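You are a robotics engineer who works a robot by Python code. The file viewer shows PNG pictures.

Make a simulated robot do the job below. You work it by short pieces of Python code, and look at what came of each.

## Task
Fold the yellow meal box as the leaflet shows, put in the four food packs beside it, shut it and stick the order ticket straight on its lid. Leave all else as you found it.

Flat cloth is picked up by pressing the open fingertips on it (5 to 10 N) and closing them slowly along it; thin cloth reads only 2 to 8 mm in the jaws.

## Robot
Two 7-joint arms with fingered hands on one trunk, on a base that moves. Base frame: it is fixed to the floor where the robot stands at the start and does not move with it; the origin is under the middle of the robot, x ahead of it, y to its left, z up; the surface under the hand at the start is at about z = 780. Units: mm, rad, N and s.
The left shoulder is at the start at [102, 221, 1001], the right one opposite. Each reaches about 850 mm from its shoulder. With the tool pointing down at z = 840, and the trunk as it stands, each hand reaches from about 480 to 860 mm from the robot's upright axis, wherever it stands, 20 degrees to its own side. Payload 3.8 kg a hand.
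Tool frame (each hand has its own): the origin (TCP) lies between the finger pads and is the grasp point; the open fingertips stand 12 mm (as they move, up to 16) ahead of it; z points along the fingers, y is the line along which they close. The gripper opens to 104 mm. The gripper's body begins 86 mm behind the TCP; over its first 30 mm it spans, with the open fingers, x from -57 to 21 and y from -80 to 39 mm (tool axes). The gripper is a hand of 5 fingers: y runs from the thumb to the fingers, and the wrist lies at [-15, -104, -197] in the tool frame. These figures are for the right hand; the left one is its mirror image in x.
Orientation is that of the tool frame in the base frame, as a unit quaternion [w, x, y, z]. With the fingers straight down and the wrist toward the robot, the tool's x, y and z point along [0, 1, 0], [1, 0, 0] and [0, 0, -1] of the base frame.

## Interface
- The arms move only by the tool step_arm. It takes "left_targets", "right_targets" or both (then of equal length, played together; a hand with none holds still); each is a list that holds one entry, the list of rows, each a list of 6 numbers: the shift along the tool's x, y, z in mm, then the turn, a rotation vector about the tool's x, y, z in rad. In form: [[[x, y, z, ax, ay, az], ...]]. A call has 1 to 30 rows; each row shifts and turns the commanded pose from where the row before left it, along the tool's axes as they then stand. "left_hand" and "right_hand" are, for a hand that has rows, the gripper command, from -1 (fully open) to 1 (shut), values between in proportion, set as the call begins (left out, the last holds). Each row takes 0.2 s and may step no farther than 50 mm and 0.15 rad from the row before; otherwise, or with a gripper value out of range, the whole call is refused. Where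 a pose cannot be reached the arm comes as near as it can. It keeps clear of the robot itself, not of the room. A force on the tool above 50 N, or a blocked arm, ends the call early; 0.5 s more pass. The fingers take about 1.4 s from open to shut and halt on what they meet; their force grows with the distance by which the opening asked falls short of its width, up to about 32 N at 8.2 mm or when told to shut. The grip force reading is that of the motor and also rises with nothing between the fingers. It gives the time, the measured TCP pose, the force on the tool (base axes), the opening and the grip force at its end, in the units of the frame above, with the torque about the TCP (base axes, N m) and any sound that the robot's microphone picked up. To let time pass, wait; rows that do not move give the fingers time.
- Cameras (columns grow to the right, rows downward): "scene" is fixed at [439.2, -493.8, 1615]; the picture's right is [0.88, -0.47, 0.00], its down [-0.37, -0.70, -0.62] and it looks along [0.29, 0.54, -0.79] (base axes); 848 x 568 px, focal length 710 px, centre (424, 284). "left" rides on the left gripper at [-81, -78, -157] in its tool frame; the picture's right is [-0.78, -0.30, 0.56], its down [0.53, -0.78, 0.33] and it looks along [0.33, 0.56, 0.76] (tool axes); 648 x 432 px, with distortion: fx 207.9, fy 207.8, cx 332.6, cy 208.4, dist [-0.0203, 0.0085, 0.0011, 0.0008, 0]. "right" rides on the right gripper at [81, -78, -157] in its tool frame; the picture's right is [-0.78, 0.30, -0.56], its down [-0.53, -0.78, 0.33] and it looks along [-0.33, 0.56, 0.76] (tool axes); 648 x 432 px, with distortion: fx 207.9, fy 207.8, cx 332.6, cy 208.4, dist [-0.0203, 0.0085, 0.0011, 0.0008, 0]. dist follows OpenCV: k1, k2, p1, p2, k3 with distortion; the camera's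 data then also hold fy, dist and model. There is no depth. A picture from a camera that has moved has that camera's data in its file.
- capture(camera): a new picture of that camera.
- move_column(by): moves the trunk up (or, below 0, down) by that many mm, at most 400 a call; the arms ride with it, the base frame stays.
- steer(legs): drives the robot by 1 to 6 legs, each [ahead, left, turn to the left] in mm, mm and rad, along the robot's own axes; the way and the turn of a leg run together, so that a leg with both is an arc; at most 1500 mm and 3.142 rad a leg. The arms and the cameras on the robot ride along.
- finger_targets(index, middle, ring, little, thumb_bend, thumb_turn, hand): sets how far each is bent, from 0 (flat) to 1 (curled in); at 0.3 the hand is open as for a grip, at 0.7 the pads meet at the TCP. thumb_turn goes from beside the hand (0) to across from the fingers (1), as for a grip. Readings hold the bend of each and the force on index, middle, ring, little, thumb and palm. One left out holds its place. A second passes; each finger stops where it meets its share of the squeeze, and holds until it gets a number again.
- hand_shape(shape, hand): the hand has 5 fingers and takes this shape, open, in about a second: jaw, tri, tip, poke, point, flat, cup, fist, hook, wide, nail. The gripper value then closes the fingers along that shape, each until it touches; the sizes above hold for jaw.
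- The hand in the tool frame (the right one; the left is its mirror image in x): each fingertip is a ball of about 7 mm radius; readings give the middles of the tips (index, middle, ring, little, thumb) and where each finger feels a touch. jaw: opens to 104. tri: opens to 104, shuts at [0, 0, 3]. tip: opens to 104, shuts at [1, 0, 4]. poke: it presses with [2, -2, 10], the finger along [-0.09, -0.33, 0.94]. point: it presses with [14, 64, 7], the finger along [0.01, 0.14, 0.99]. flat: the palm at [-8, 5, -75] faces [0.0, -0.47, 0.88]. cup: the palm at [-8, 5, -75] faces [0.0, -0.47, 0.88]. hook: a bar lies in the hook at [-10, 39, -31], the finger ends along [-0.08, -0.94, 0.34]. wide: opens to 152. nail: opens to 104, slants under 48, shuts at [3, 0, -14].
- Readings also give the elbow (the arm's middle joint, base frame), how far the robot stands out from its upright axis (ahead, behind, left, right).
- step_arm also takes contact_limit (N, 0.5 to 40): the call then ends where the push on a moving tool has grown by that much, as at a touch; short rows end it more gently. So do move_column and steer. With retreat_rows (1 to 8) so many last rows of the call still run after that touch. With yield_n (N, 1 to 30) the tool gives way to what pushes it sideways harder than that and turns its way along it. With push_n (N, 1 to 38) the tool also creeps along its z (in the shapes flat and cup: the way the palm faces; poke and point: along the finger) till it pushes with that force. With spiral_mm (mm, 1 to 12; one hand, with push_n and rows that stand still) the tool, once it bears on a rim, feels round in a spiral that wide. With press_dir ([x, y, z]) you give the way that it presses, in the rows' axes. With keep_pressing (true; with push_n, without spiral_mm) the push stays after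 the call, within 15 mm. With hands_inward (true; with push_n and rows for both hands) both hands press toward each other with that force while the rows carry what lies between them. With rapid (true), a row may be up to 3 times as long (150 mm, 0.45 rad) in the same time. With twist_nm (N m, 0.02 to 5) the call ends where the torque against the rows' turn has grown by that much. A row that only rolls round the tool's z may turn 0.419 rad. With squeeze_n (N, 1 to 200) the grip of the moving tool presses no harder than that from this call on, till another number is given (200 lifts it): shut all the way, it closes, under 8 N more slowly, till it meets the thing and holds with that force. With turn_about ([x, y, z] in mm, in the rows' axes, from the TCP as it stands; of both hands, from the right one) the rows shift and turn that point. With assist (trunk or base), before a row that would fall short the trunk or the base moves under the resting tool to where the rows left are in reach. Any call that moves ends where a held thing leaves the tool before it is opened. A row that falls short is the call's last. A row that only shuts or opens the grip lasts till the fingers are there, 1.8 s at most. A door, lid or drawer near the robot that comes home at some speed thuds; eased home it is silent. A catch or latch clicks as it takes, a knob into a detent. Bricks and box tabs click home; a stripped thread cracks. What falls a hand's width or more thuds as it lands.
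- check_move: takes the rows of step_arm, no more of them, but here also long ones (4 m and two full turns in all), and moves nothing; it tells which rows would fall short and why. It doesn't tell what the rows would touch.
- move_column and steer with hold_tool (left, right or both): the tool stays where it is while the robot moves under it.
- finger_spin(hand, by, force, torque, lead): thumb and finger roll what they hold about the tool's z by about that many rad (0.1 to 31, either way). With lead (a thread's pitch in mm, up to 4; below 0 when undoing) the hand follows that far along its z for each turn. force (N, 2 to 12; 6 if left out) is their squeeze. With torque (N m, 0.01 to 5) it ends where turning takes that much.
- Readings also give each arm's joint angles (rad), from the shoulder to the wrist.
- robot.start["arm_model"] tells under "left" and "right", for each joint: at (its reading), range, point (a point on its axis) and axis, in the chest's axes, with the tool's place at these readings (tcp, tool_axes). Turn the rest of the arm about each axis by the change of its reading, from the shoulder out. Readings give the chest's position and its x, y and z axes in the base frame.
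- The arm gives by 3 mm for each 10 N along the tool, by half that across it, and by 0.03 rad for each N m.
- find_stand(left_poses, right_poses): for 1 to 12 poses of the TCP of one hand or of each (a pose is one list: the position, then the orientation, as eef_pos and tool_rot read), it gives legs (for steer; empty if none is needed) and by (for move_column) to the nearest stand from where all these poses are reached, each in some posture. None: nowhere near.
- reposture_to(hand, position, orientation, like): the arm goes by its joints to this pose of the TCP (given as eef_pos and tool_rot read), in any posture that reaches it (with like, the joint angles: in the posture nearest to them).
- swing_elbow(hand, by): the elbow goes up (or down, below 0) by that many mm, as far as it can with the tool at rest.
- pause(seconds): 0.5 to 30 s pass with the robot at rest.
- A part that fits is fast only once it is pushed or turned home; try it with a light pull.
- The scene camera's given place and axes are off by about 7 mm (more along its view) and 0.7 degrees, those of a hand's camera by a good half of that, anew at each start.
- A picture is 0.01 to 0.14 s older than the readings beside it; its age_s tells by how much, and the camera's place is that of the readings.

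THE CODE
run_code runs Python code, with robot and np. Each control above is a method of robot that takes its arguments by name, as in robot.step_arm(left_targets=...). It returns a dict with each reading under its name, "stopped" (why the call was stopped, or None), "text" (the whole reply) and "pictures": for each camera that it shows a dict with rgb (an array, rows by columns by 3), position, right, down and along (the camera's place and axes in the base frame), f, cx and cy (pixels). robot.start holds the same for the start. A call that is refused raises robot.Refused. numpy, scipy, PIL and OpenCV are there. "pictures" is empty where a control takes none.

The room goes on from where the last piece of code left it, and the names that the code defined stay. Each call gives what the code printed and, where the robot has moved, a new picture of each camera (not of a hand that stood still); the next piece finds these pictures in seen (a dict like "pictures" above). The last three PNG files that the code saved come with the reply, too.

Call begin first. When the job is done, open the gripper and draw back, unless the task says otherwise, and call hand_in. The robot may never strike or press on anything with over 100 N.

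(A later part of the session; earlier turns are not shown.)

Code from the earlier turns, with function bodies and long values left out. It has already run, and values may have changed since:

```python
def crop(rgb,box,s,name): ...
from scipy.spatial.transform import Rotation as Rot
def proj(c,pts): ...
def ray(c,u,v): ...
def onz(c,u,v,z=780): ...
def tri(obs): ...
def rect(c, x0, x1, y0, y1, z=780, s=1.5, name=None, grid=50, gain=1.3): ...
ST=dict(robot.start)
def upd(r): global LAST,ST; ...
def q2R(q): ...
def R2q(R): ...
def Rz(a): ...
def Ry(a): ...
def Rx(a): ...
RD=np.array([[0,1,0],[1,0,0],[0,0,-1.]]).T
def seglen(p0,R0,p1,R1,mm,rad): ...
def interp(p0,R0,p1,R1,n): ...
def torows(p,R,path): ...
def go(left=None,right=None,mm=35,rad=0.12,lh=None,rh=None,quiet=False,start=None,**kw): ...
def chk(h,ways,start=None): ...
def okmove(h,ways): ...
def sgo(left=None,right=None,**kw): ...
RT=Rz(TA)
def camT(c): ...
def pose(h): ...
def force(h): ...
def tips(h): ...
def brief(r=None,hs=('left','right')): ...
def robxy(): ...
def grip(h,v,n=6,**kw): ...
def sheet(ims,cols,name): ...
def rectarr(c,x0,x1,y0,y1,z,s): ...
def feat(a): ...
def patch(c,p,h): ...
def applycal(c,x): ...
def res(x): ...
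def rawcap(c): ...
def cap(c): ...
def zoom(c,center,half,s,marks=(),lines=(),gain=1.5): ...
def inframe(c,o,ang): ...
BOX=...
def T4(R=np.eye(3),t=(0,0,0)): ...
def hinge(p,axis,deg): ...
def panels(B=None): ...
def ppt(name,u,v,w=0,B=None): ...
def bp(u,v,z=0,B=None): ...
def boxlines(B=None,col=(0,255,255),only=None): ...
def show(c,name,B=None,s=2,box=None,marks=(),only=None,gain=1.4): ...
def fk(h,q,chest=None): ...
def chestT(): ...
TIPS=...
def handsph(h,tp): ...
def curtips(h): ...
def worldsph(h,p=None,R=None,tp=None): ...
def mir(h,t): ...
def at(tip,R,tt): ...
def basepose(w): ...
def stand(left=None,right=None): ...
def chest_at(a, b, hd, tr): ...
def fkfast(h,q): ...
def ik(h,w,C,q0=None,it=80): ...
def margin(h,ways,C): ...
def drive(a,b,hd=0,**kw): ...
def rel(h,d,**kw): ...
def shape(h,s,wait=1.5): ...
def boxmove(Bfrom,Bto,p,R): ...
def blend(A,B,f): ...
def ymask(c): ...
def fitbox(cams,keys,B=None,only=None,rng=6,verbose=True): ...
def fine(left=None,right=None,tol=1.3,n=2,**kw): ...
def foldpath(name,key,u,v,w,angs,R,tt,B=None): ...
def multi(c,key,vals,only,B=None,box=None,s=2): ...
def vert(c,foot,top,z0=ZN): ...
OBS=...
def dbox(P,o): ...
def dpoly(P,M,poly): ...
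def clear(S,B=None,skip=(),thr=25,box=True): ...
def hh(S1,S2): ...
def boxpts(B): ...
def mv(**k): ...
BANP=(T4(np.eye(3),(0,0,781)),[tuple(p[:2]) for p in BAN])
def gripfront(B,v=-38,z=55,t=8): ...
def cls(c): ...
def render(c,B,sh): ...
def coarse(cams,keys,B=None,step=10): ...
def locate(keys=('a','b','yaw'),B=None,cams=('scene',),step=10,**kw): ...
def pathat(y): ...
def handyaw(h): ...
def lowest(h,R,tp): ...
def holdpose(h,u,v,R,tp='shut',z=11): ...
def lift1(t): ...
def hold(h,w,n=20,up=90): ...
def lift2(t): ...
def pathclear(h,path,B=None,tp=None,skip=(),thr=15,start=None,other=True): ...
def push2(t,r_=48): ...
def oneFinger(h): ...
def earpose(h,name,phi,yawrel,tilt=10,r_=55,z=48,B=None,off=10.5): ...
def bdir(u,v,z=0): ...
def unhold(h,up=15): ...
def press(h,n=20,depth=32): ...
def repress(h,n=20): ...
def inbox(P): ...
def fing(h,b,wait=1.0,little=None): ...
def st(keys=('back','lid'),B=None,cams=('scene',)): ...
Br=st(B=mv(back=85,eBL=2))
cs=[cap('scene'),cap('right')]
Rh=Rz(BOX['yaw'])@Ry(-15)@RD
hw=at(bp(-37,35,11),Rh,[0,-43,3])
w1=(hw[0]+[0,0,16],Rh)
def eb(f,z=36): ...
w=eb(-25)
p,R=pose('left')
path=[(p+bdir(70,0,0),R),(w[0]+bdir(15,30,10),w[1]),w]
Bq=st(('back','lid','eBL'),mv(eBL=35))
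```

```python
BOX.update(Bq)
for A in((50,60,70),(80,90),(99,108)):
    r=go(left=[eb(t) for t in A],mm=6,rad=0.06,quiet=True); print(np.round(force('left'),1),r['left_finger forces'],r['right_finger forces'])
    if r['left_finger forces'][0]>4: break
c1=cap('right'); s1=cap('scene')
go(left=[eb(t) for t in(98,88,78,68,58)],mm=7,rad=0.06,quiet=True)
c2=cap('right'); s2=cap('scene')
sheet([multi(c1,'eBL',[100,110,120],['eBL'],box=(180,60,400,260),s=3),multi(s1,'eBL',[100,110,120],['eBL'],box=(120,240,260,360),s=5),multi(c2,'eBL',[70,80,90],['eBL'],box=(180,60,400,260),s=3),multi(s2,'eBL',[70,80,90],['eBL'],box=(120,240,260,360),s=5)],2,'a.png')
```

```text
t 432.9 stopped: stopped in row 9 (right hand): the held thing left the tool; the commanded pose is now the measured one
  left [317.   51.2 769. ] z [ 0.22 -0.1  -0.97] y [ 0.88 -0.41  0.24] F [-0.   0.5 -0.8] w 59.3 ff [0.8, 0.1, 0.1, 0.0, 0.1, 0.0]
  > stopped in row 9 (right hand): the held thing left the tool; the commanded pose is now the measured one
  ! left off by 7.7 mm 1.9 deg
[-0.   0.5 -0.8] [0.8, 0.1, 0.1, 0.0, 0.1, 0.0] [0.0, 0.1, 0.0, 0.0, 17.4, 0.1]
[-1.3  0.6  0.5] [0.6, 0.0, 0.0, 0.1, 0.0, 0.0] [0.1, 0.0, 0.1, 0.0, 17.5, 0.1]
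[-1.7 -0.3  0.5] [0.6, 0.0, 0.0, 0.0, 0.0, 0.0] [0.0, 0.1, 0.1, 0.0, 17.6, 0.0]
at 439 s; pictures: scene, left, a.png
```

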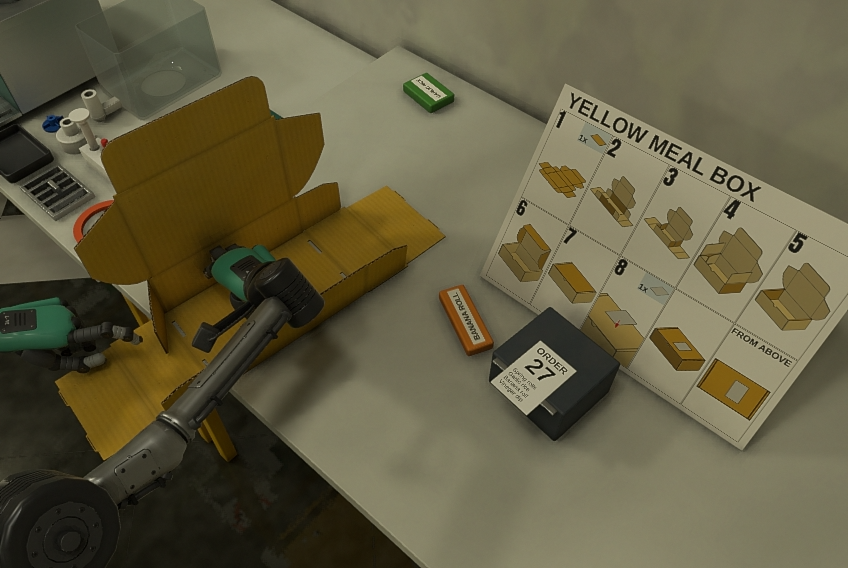

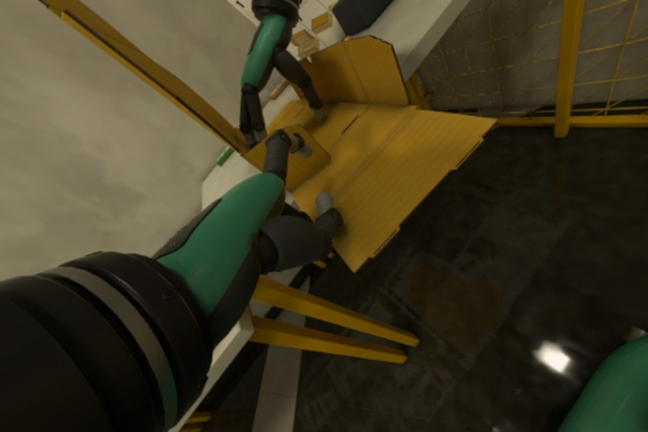

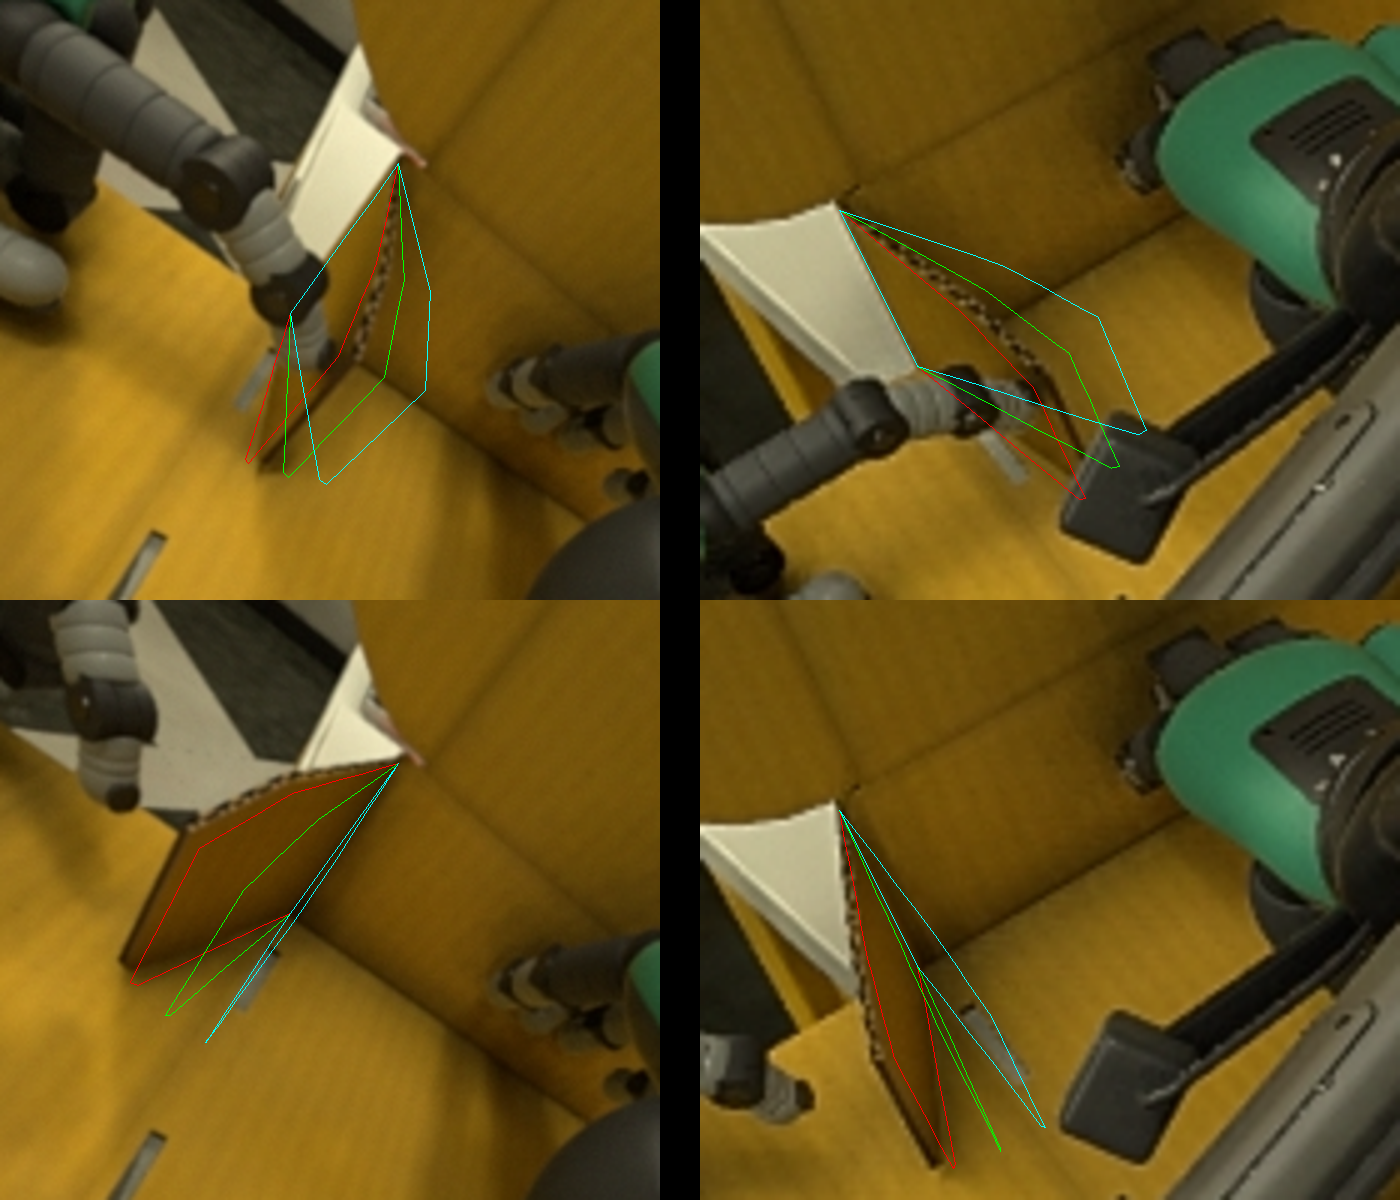

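```python
print(ST['left_fingertips'][0],ST['left_bend'])
rel('left',bdir(0,20,0),quiet=True)
upd(robot.finger_targets(index=0.12,hand='left')); upd(robot.pause(seconds=1.5)); print(ST['left_fingertips'][0],ST['left_bend'])
TIPS['one']=curtips('left').tolist()
def eb(f,z=38): return earpose('left','eBL',f,-90-50+55*np.clip(f/110,0,1.15),tilt=8,r_=55,z=z)
print([clear(worldsph('left',*eb(f)),mv(eBL=f),thr=15) for f in(70,100,124)],hh(worldsph('left',*eb(124)),worldsph('right')))
go(left=eb(52),mm=8,quiet=True)
for A in((62,75,88,100),(110,117,123)):
    r=go(left=[eb(t) for t in A],mm=6,rad=0.06,quiet=True); print(np.round(force('left'),1),r['left_finger forces'],r['left_fingertips'][0])
c1=cap('right')
go(left=[eb(t) for t in(112,100,88,76,66)],mm=7,rad=0.06,quiet=True)
c2=cap('right')
sheet([multi(c1,'eBL',[110,120,130],['eBL'],box=(180,60,400,260),s=3),multi(c2,'eBL',[80,85,90],['eBL'],box=(180,60,400,260),s=3)],2,'a.png')
```

```text
[-21.6, 90.2, -37.2] [0.03, 1.0, 1.0, 1.0, 0.99, 0.87]
[-9.5, 83.7, -11.5] [0.13, 1.0, 1.0, 1.0, 0.99, 0.87]
[{'eBL': 2}, {'eBL': 2}, {'eBL': 2}] 55
[-1.1  0.1  0.1] [0.8, 0.0, 0.0, 0.0, 0.1, 0.0] [-13.5, 90.8, -18.2]
[-1.5 -0.3 -0.5] [0.9, 0.0, 0.0, 0.1, 0.0, 0.0] [-13.5, 90.8, -18.2]
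at 452 s; pictures: scene, left, a.png
```

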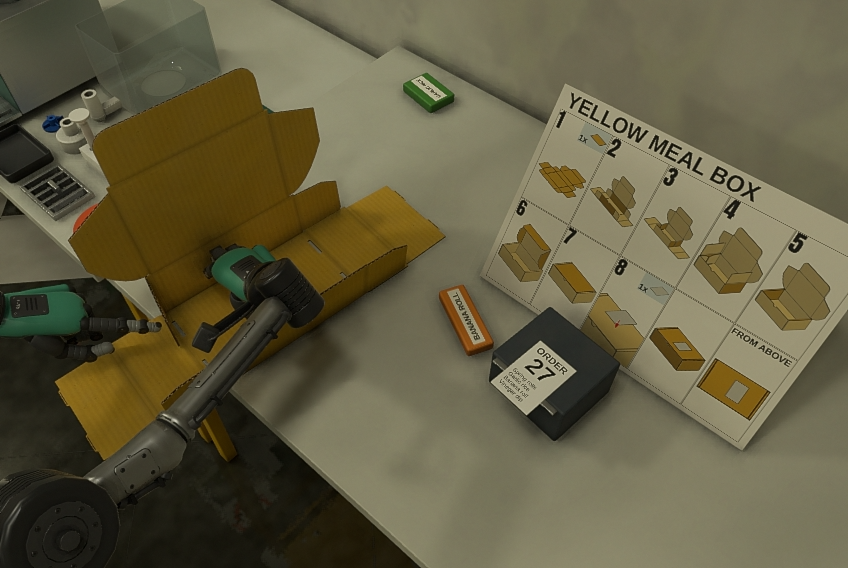

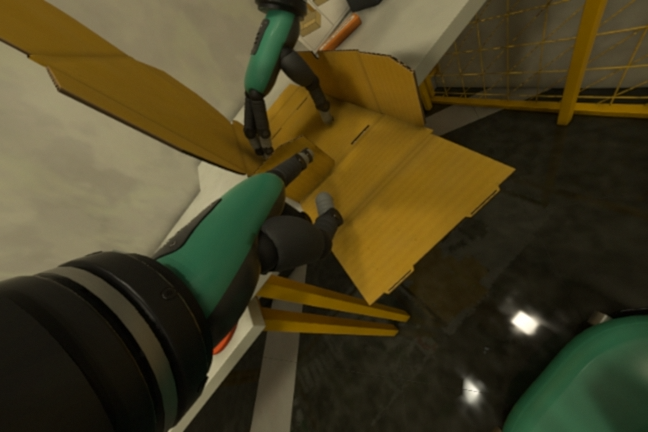

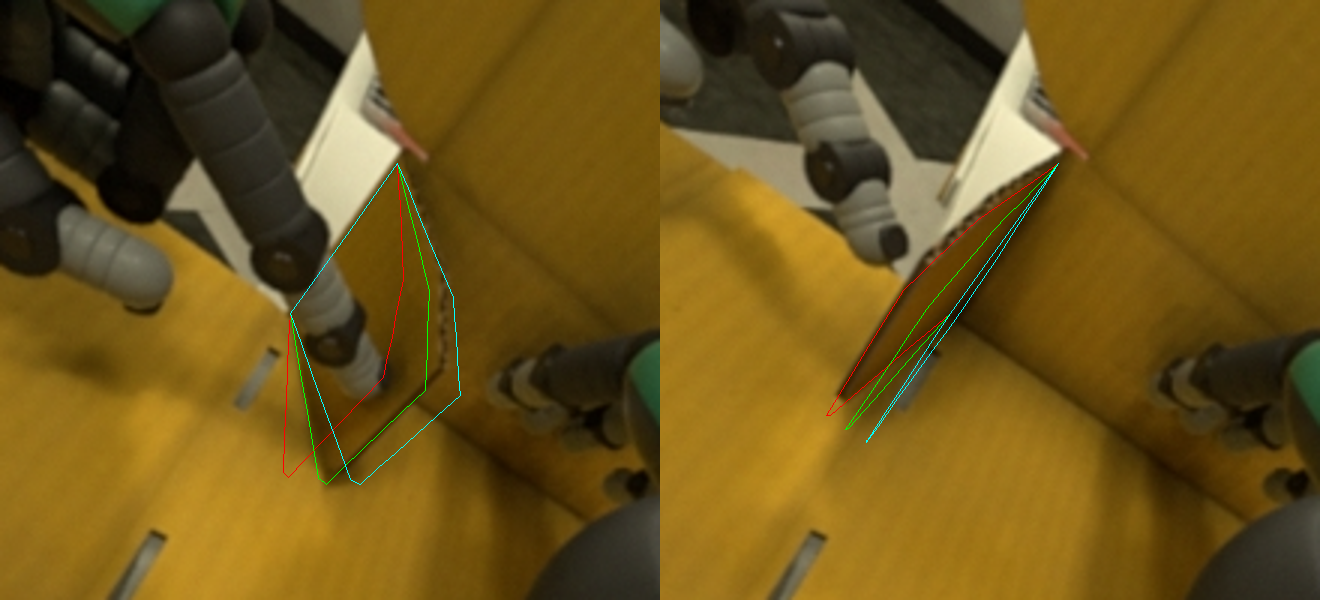

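```python
for A in((80,95,110,120,126,130),):
    r=go(left=[eb(t) for t in A],mm=6,rad=0.06,quiet=True); print(np.round(force('left'),1),r['left_finger forces'],r['left_fingertips'][0])
go(left=[eb(t) for t in(118,104,90,78,68)],mm=7,rad=0.06,quiet=True)
c2=cap('right'); BOX.update(st(('back','lid'))); 
multi(c2,'eBL',[80,85,90],['eBL'],box=(180,60,400,260),s=4).save('a.png')
```

```text
[-1.2  1.2  0.1] [0.7, 0.1, 0.1, 0.1, 0.0, 0.0] [-21.5, 98.8, -30.6]
{'a': 542.1, 'b': -48.3, 'yaw': 82.2, 'back': 83.4, 'lid': 0.8} n 167 med 0.31
at 458 s; pictures: scene, left, a.png
```

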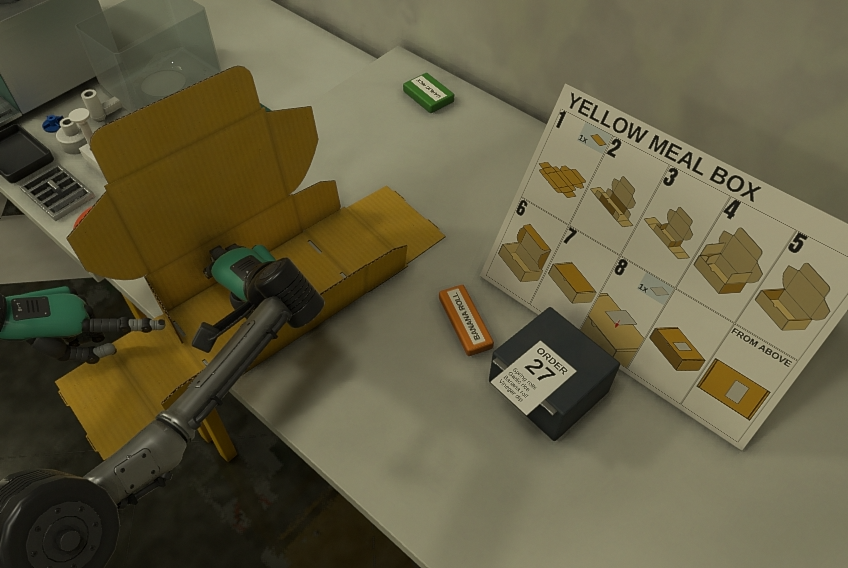

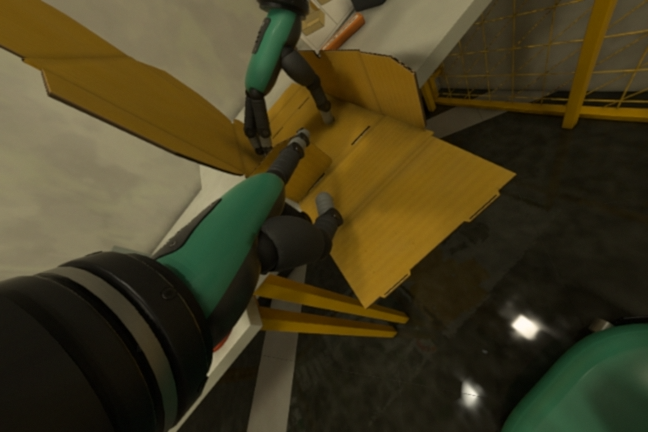

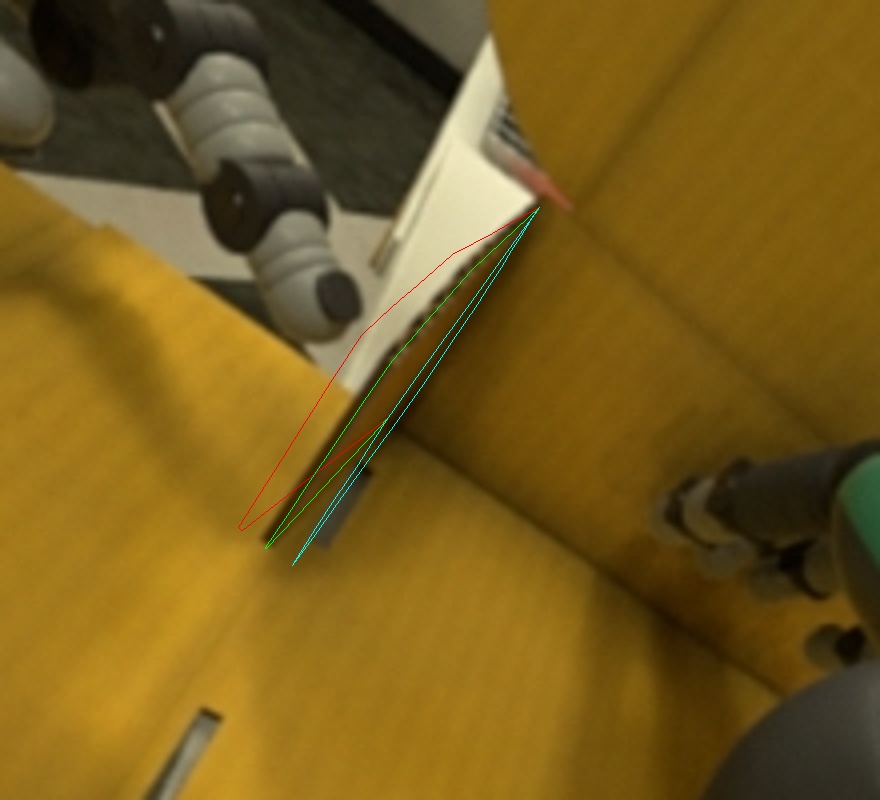

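```python
BOX['eBL']=85
rel('left',bdir(0,70,10),quiet=True)
def reset1(h,b=0.12):
    upd(robot.finger_targets(index=0.3,hand=h)); upd(robot.finger_targets(index=b,hand=h)); upd(robot.pause(seconds=1.5)); TIPS['one']=curtips(h).tolist(); print(TIPS['one'][0])
reset1('left')
def ef(f,z=33): return earpose('left','eFL',f,-90+12-20*np.clip(f/110,0,1.15),tilt=12,r_=57,z=z)
for f in(-20,0,30,60,90,128):
    S=worldsph('left',*ef(f)); print(f,np.round(ef(f)[0]),clear(S,mv(eFL=max(f,0)),thr=20),hh(S,worldsph('right')),clear(worldsph('right'),mv(eFL=f),skip=('base','table','front','back','lid'),thr=20))
w=ef(-22); path=[(w[0]+bdir(0,60,10),w[1]),w]
print(pathclear('left',path),okmove('left',path+[ef(f) for f in(0,30,60,90,128)]))
```

```text
! left off by 3.2 mm 0.3 deg
[9.0, 83.1, -10.1]
-20 [ 279. -133.  784.] {} 97 {}
0 [ 275. -113.  786.] {'eFL': 2} 102 {}
30 [282. -76. 789.] {'eFL': 2} 107 {}
60 [303. -47. 791.] {'eFL': 2} 106 {}
90 [334. -30. 793.] {'eFL': 1} 82 {}
128 [374. -33. 792.] {'eFL': 2, 'eBL': 12} 45 {}
{} None
at 463 s; pictures: scene, left
```

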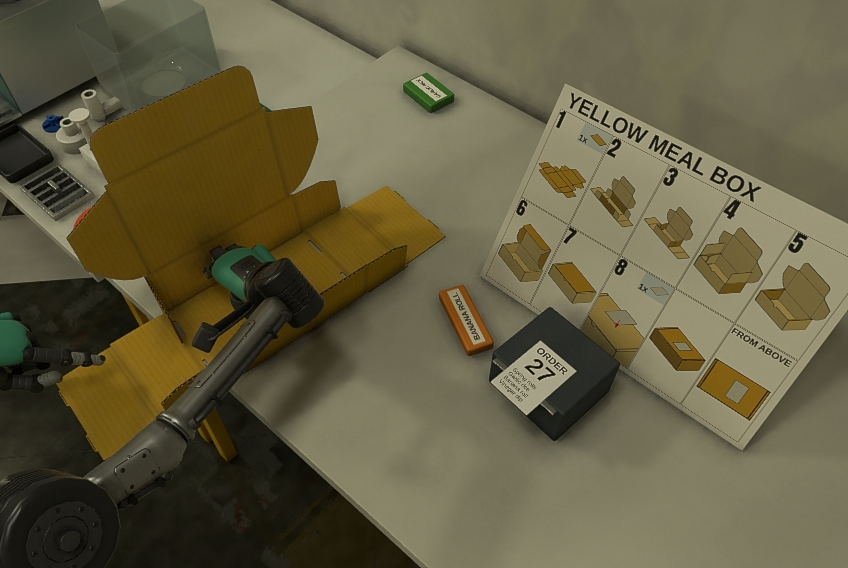

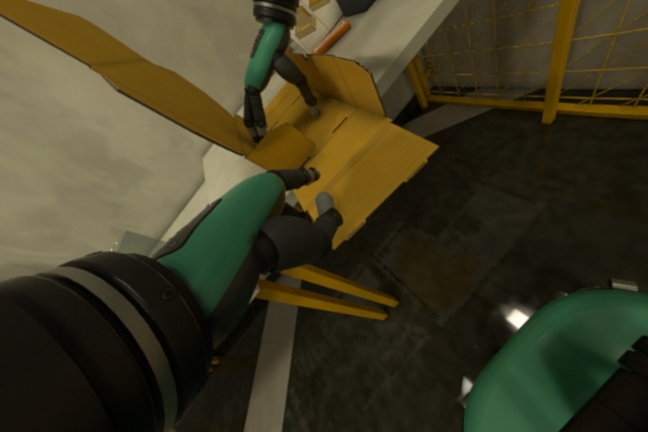

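```python
go(left=path,mm=20,quiet=True); fine(left=w)
def sweep(h,fn,groups,lim=3.5,mm=6):
    for A in groups:
        TIPS['one']=curtips(h).tolist()
        r=go(**{h:[fn(t) for t in A]},mm=mm,rad=0.06,quiet=True); print(A[-1],np.round(force(h),1),r[h+'_finger forces'],r[h+'_fingertips'][0])
        if max(r[h+'_finger forces'])>lim or r['stopped']: return False
    return True
ok=sweep('left',ef,[(-12,-2,8),(16,24),(32,42)])
c1=cap('right'); s1=cap('scene')
sheet([multi(c1,'eFL',[30,40,50],['eFL','front'],s=1.1),multi(s1,'eFL',[30,40,50],['eFL','front'],box=(120,260,420,460),s=2.4)],2,'a.png')
```

```text
8 [ 1.1  0.  -0.7] [0.3, 0.1, 0.0, 0.0, 0.1, 0.0] [-9.5, 85.4, -13.2]
24 [-0.1  0.1 -0.8] [1.0, 0.0, 0.0, 0.0, 0.0, 0.1] [-10.2, 93.3, -19.8]
42 [-2.  -1.5  0.1] [2.2, 0.1, 0.0, 0.1, 0.1, 0.1] [-10.4, 92.8, -20.0]
at 473 s; pictures: scene, left, a.png
```

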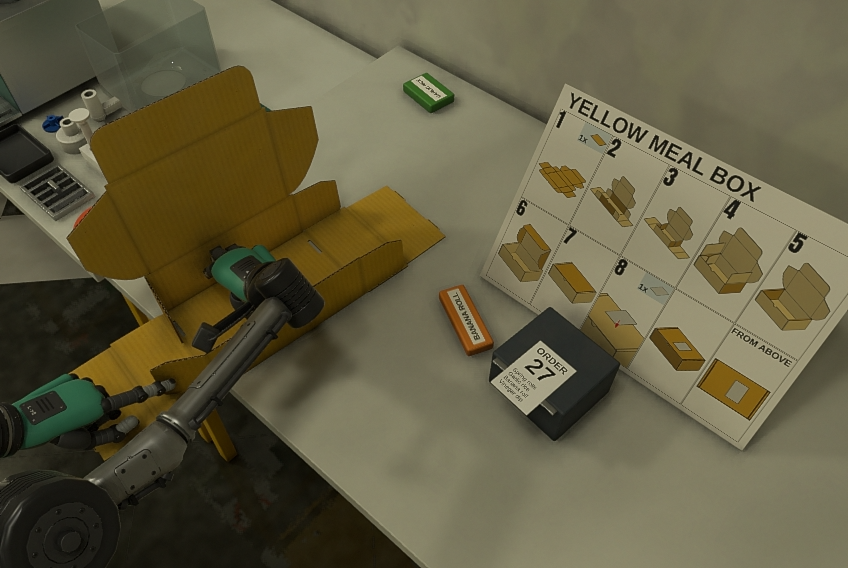

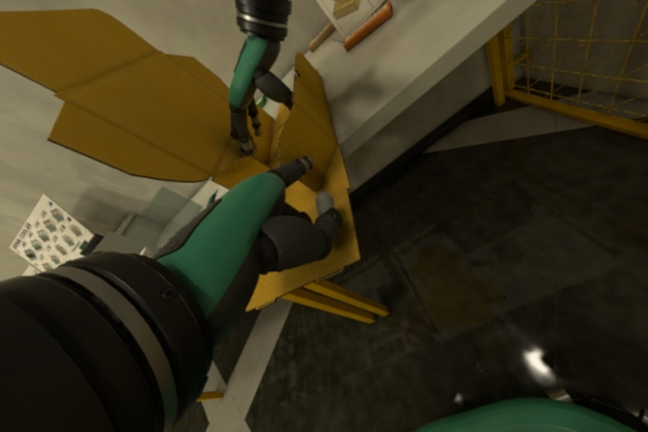

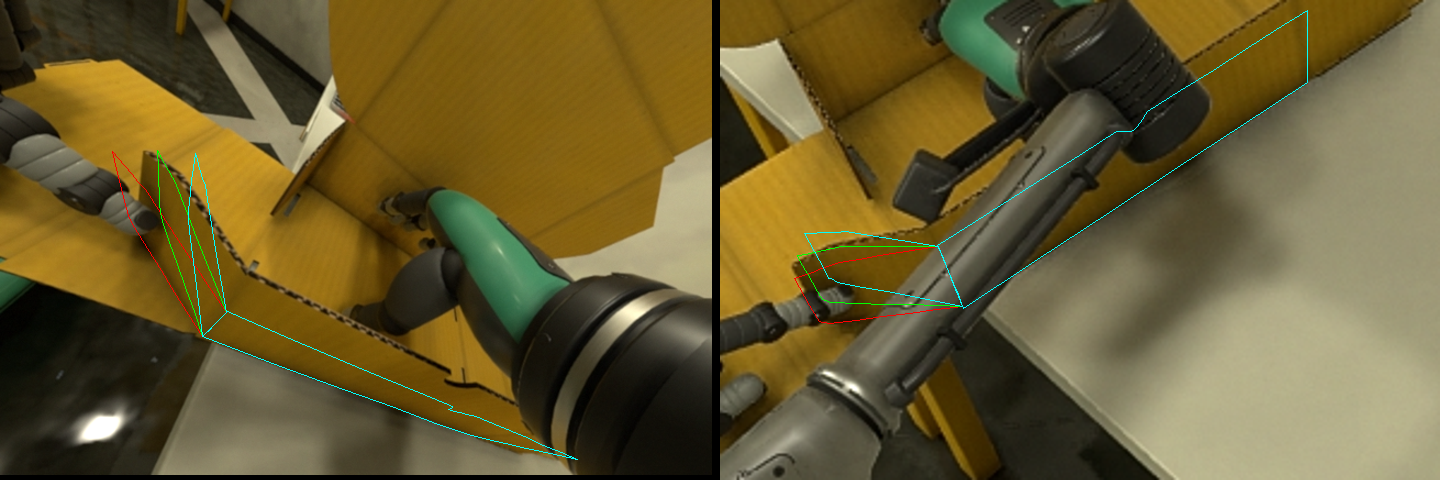

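```python
def rows_about(h,pt,Rw,n):
    p,R=pose(h); rv=Rot.from_matrix(Rw).as_rotvec()
    path=[]
    for i in range(1,n+1):
        Q=Rot.from_rotvec(rv*i/n).as_matrix(); path.append((pt+Q@(p-pt),Q@R))
    return torows(p,R,path)
def tiltholder(h,deg,n=18):
    Rw=Rot.from_rotvec(-bdir(0,1,0)*np.radians(deg)).as_matrix(); pt=tips(h)[4]
    r=upd(robot.step_arm(**{h+'_targets':[rows_about(h,pt,Rw,8)]})); repress(h,n)
tiltholder('right',8)
print(inbox(tips('right')).round().tolist(),ST['left_finger forces'])
BOX.update(st(('back','lid')))
c1=cap('right'); s1=cap('scene')
sheet([multi(c1,'front',[85,90,95],['front'],s=1.1),multi(s1,'front',[85,90,95],['front'],box=(120,220,420,420),s=2.4)],2,'a.png')
```

```text
t 476.0 stopped: None
  right [509.5 -42.8 811.2] z [ 0.06  0.37 -0.93] y [0.13 0.92 0.37] F [-0.5 -2.5 18. ] w 92.1 ff [0.1, 0.0, 0.0, 0.0, 17.7, 0.0]
[[62.0, 41.0, 56.0], [64.0, 22.0, 54.0], [63.0, 5.0, 58.0], [40.0, -9.0, 62.0], [-36.0, 32.0, 13.0]] [1.0, 0.0, 0.0, 0.0, 0.1, 0.0]
{'a': 545.3, 'b': -46.9, 'yaw': 81.3, 'back': 83.7, 'lid': 0.5} n 152 med 0.3
at 476 s; pictures: scene, right, a.png
```

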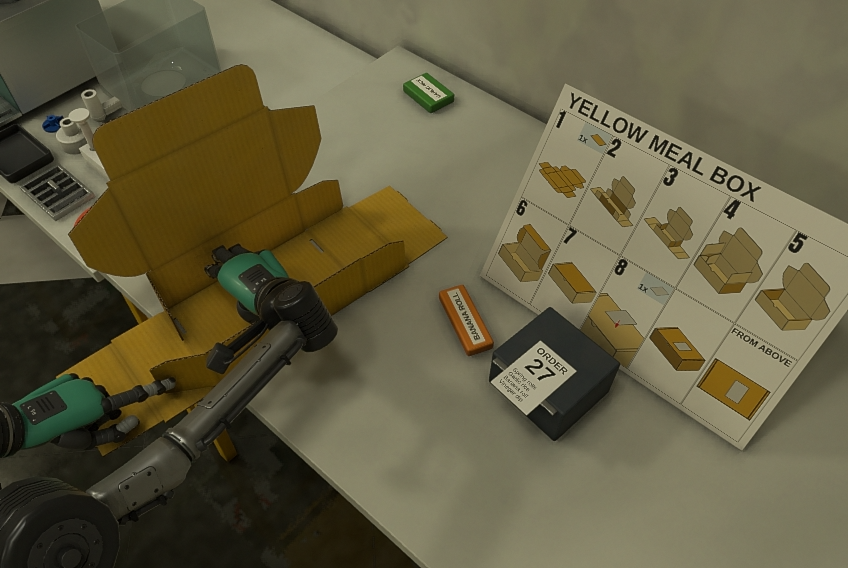

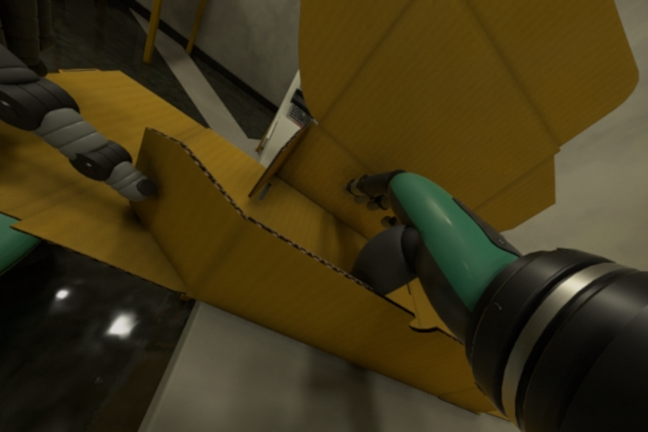

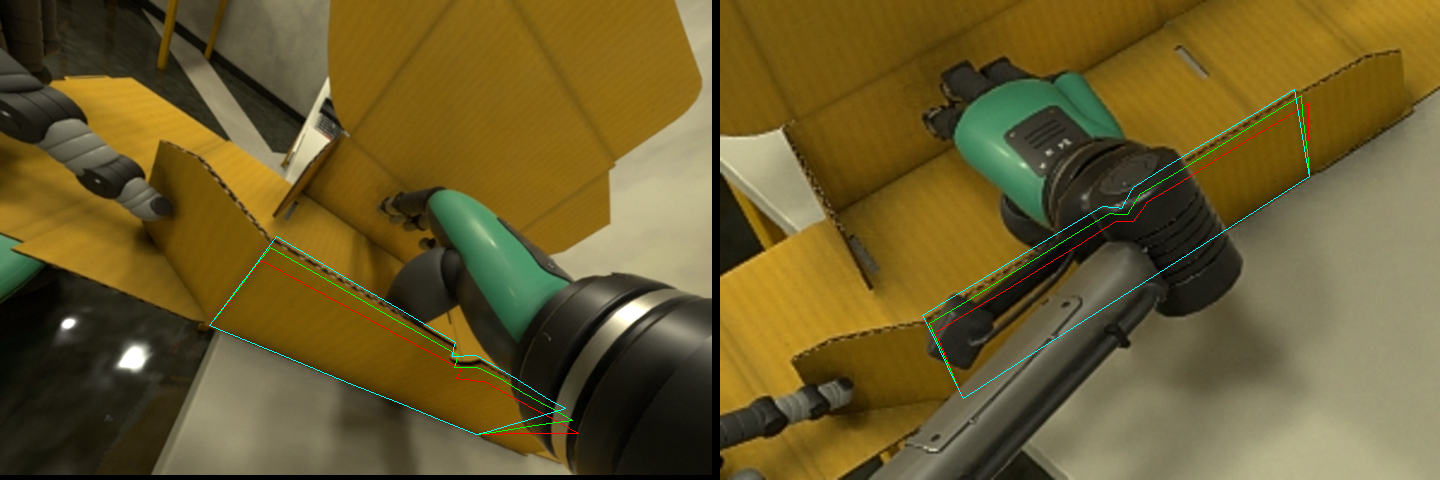

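```python
tiltholder('right',7)
BOX.update(st(('back','lid'))); BOX['front']=90
print([hh(worldsph('left',*ef(f)),worldsph('right')) for f in(45,70,100,128)],ST['left_finger forces'])
c1=cap('right'); i=[multi(c1,'front',[85,90,95],['front'],s=1.1)]
ok=sweep('left',ef,[(48,56),(64,72)],lim=3)
c1=cap('right'); i+=[multi(c1,'front',[85,90,95],['front','eFL'],mv(eFL=72),s=1.1)]
sheet(i,2,'a.png')
```

```text
t 479.5 stopped: None
  right [508.  -48.2 814.8] z [ 0.07  0.48 -0.88] y [0.12 0.87 0.48] F [-0.4 -5.2 17.3] w 91.2 ff [0.0, 0.0, 0.0, 0.0, 17.4, 0.0]
{'a': 545.2, 'b': -46.7, 'yaw': 81.3, 'back': 83.8, 'lid': 0.5} n 155 med 0.34
[116, 101, 76, 48] [0.9, 0.1, 0.0, 0.1, 0.0, 0.0]
56 [-1.1 -0.8  0.2] [1.0, 0.0, 0.0, 0.0, 0.0, 0.1] [-9.9, 93.2, -19.1]
72 [-0.4  0.  -0.1] [0.9, 0.0, 0.0, 0.1, 0.0, 0.1] [-9.9, 93.2, -19.1]
at 482 s; pictures: scene, right, left, a.png
```

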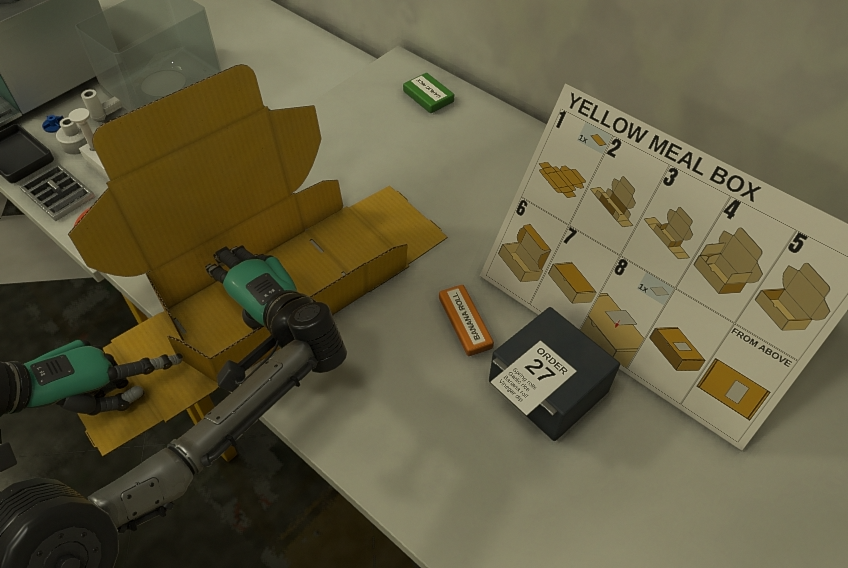

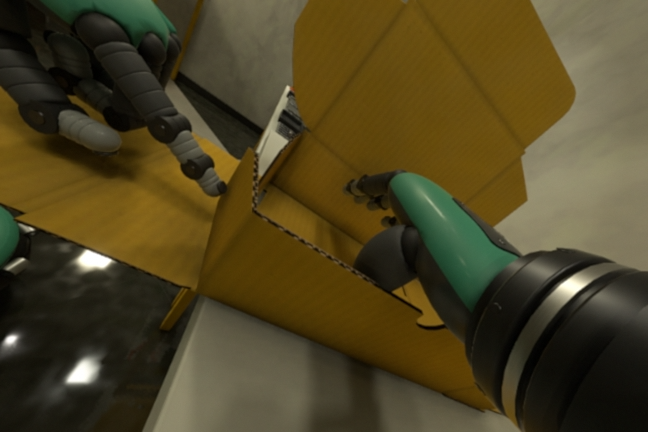

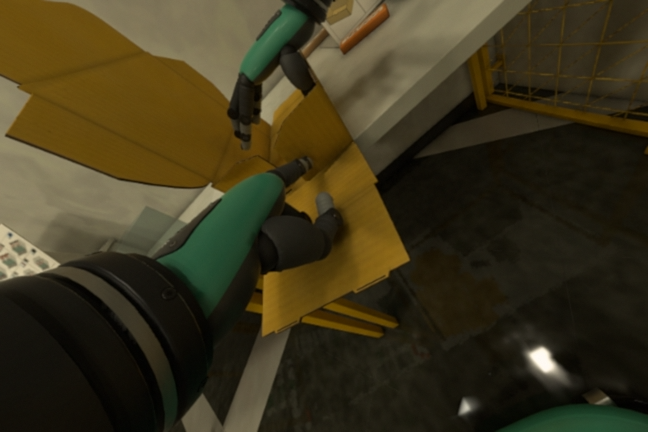

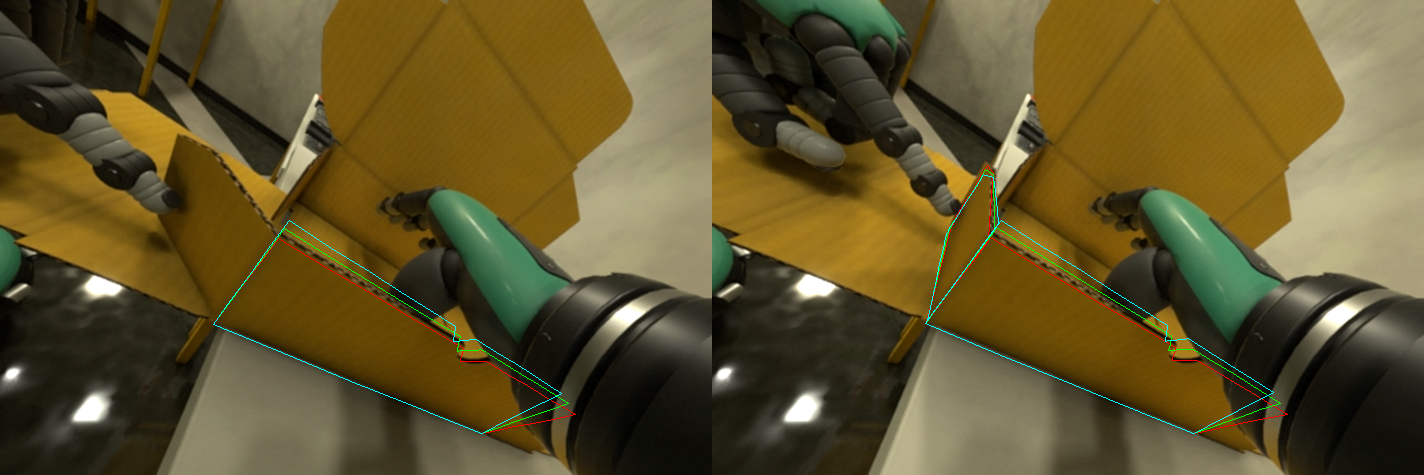

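```python
BOX['front']=87
ok=sweep('left',ef,[(80,90),(100,110),(119,127)],lim=3)
c1=cap('right'); s1=cap('scene'); l1=cap('left')
ok=sweep('left',ef,[(116,104,92,80,68)],mm=8)
rel('left',bdir(0,40,10),quiet=True)
c2=cap('right'); s2=cap('scene')
sheet([multi(c1,'eFL',[110,120,130],['eFL'],box=(160,80,380,320),s=2.6),multi(s1,'eFL',[110,120,130],['eFL'],box=(140,280,280,410),s=4.6),multi(c2,'eFL',[80,85,90],['eFL'],box=(160,80,380,320),s=2.6),multi(s2,'eFL',[80,85,90],['eFL'],box=(140,280,280,410),s=4.6)],2,'a.png')
```

```text
90 [-0.1  0.8 -0.3] [0.8, 0.0, 0.0, 0.0, 0.0, 0.0] [-8.7, 93.3, -20.0]
110 [-0.9  0.   0.3] [0.8, 0.1, 0.0, 0.1, 0.0, 0.1] [-8.7, 93.3, -20.0]
127 [-0.7 -0.1 -0.5] [0.8, 0.0, 0.0, 0.0, 0.0, 0.0] [-8.7, 93.3, -20.0]
68 [ 1.  -0.4  0.5] [0.0, 0.0, 0.1, 0.0, 0.0, 0.0] [-9.3, 93.1, -21.2]
at 489 s; pictures: scene, left, a.png
```

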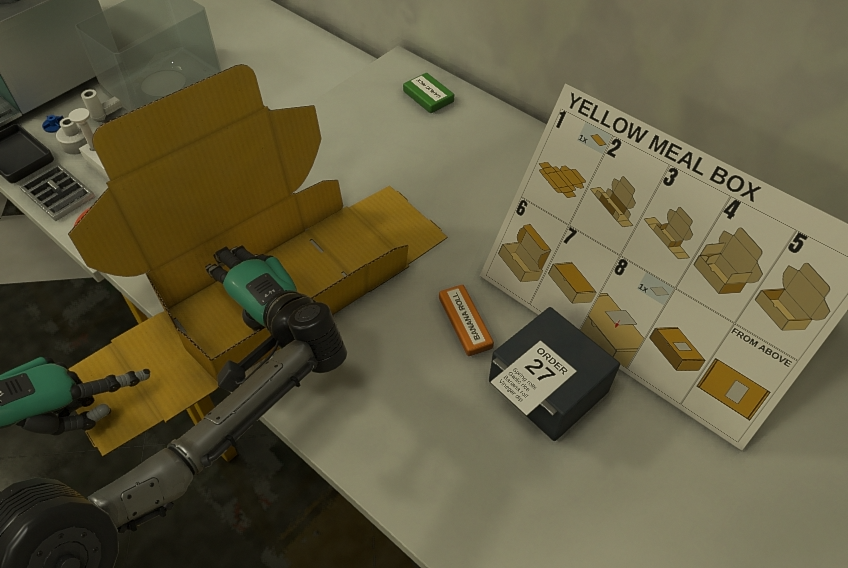

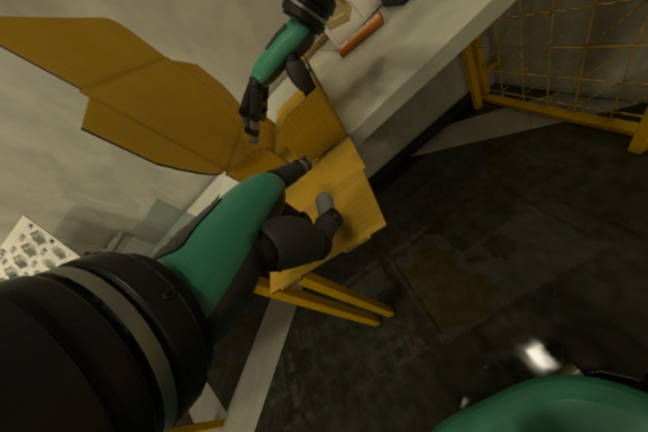

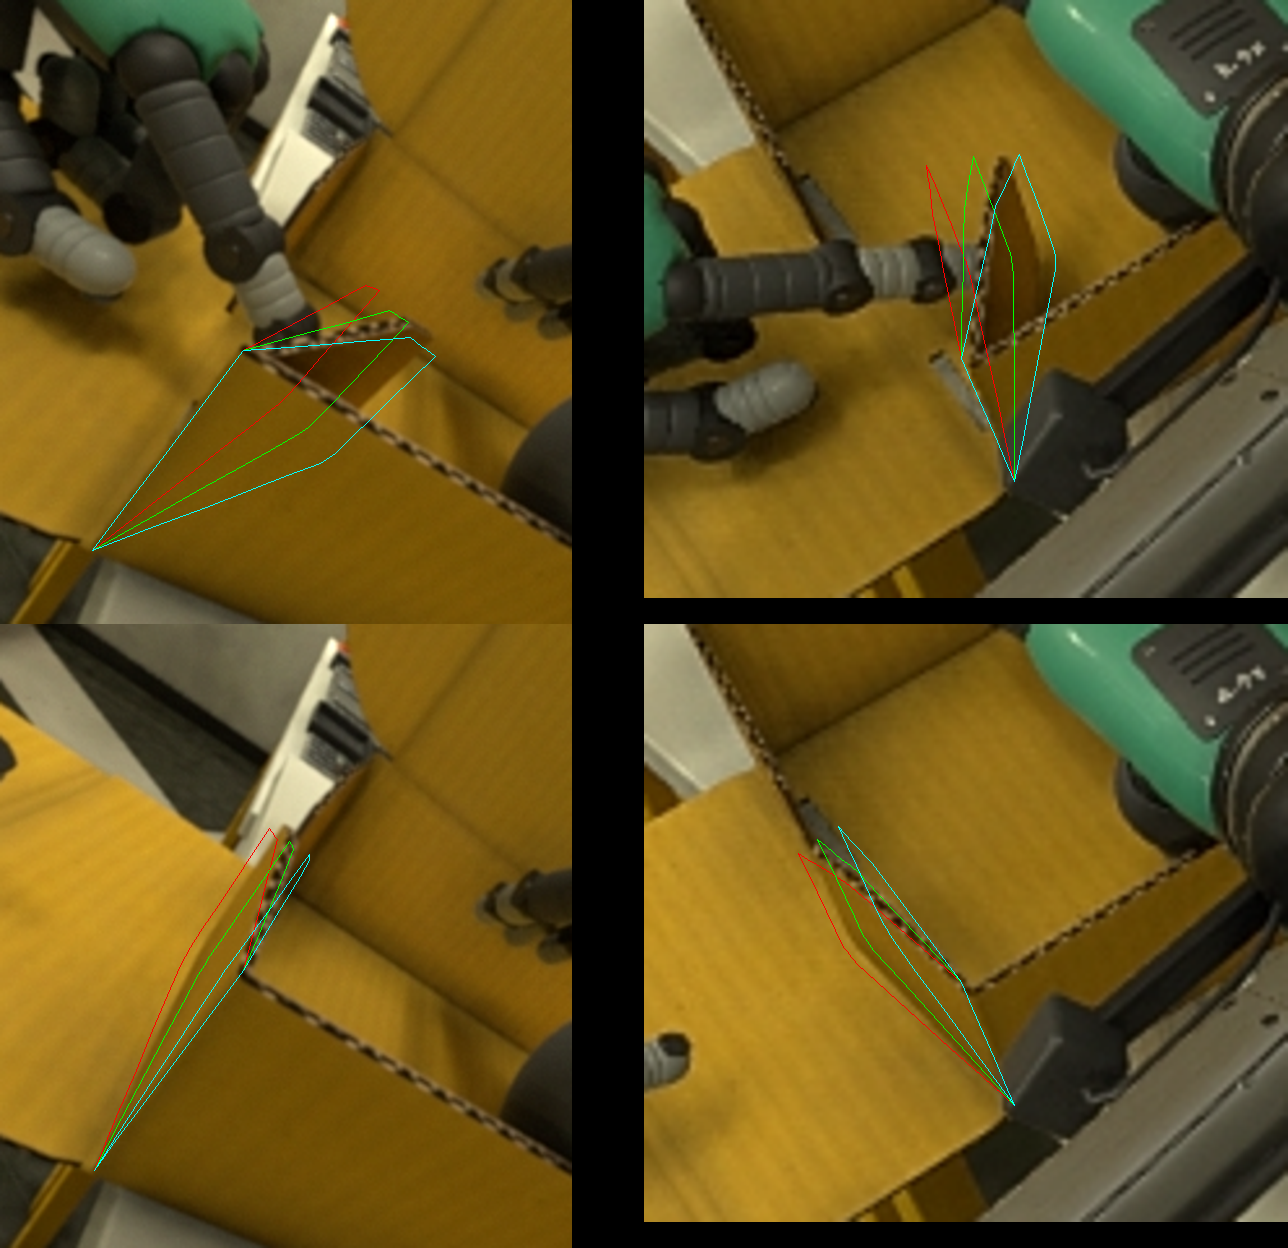

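```python
BOX['eFL']=84; BOX['front']=85
p,R=pose('left'); sgo(left=[(p+[-30,120,20],R),(np.array([330,330,900.]),Ry(-20)@RD)],quiet=True)
p,R=pose('right'); go(right=(p+bdir(0,0,20),R),mm=6,quiet=True)
w=gripfront(BOX,t=6); wu=(w[0]+[0,0,60],w[1])
p,R=pose('right'); path=[(p+bdir(-12,0,75),R)]
print(pathclear('right',path,thr=10))
go(right=path,mm=12,quiet=True)
grip('right',0.1,7)
BOX.update(st(('back','lid')))
w=gripfront(BOX,t=6); w=(w[0]+bdir(-3.5,0,0),w[1]); wu=(w[0]+[0,0,60],w[1])
keys=[mv(a=520,b=-10,yaw=-28),mv(a=490,b=0,yaw=10),mv(a=470,b=0,yaw=40),mv(a=475,b=-5,yaw=62),mv()]
for y in range(80,-30,-10):
    P=boxpts(pathat(y)); print(y,round(dpoly(P,*BANP).min()),round(dbox(P,OBS['block']).min()),round(P[:,0].min()),end=' | ')
print(pathclear('right',[wu,w]),okmove('right',[wu,w]+[gripfront(pathat(y),t=6)[:1]+(Rz(y-6)@Ry(-6)@RD,) for y in range(70,-30,-14)]))
```

```text
! left off by 179.7 mm 8.4 deg
  ! right off by 9.5 mm 0.8 deg
{'front': -13}
{'a': 545.3, 'b': -47.7, 'yaw': 81.5, 'back': 83.0, 'lid': 1.1} n 155 med 0.5
80 73 318 247 | 70 50 293 211 | 60 36 269 191 | 50 45 243 206 | 40 46 210 230 | 30 38 166 270 | 20 52 113 316 | 10 74 72 368 | 0 101 72 412 | -10 139 77 383 | -20 175 72 347 | {} row 1, 2 (row 1: the arm is stretched; short by 12.0 mm and 0.052 rad; another posture of the arm reaches the last pose; with assist the robot looks for a place from which the rows are in reach)
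at 497 s; pictures: scene, right, left
```

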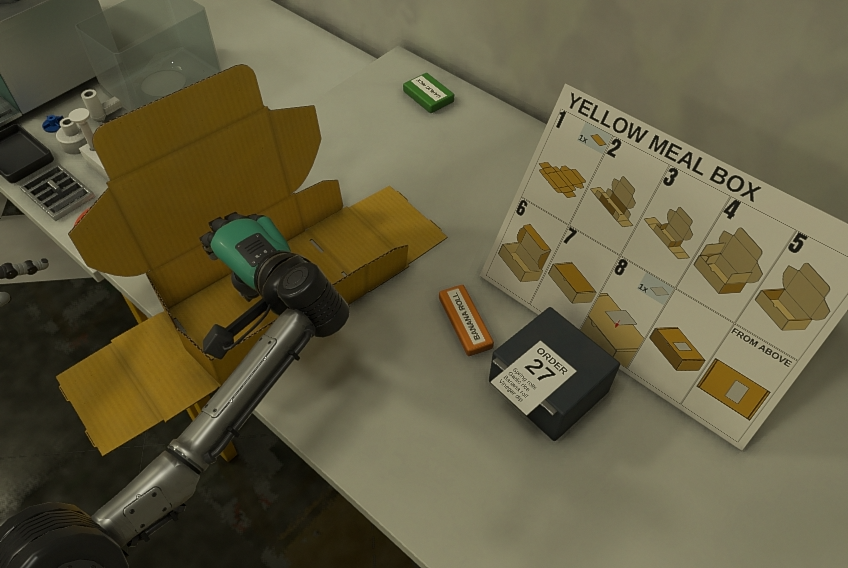

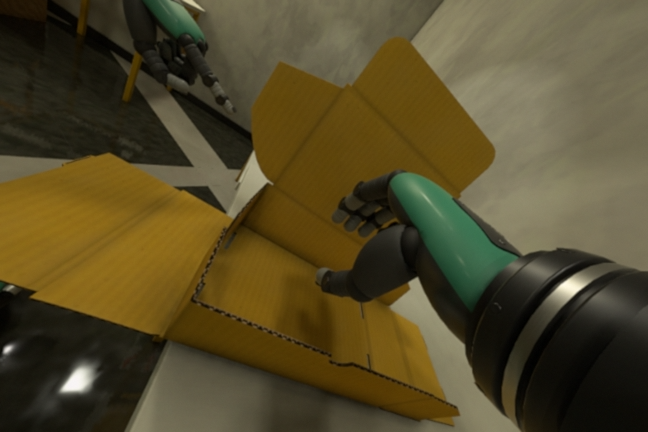

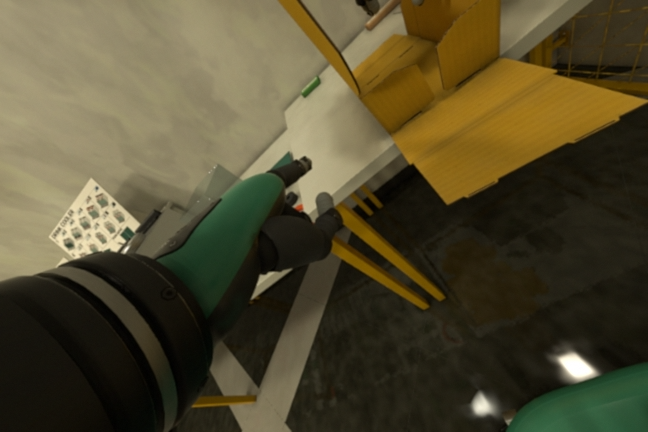

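```python
print(np.round(pose('left')[0]),ST['left_joint angles'],RT.T@np.array(ST['left_elbow']))
_go=go
def go(*a,**k):
    r=_go(*a,**k)
    for l in r['text'].split('\n'):
        if 'out of reach' in l or 'short by' in l: print('  >>',l[:260])
    return r
p,R=pose('left')
path=[(p+[60,120,20],R),(np.array([400,330,920.]),Ry(-20)@RD)]
print(pathclear('left',path,thr=30),okmove('left',path))
```

```text
[271. 173. 837.] [0.618, 1.171, -1.285, 2.51, -0.12, -1.229, 1.419] [  19.7695622   513.17478934 1059.9       ]
{} None
at 497 s; pictures: scene
```

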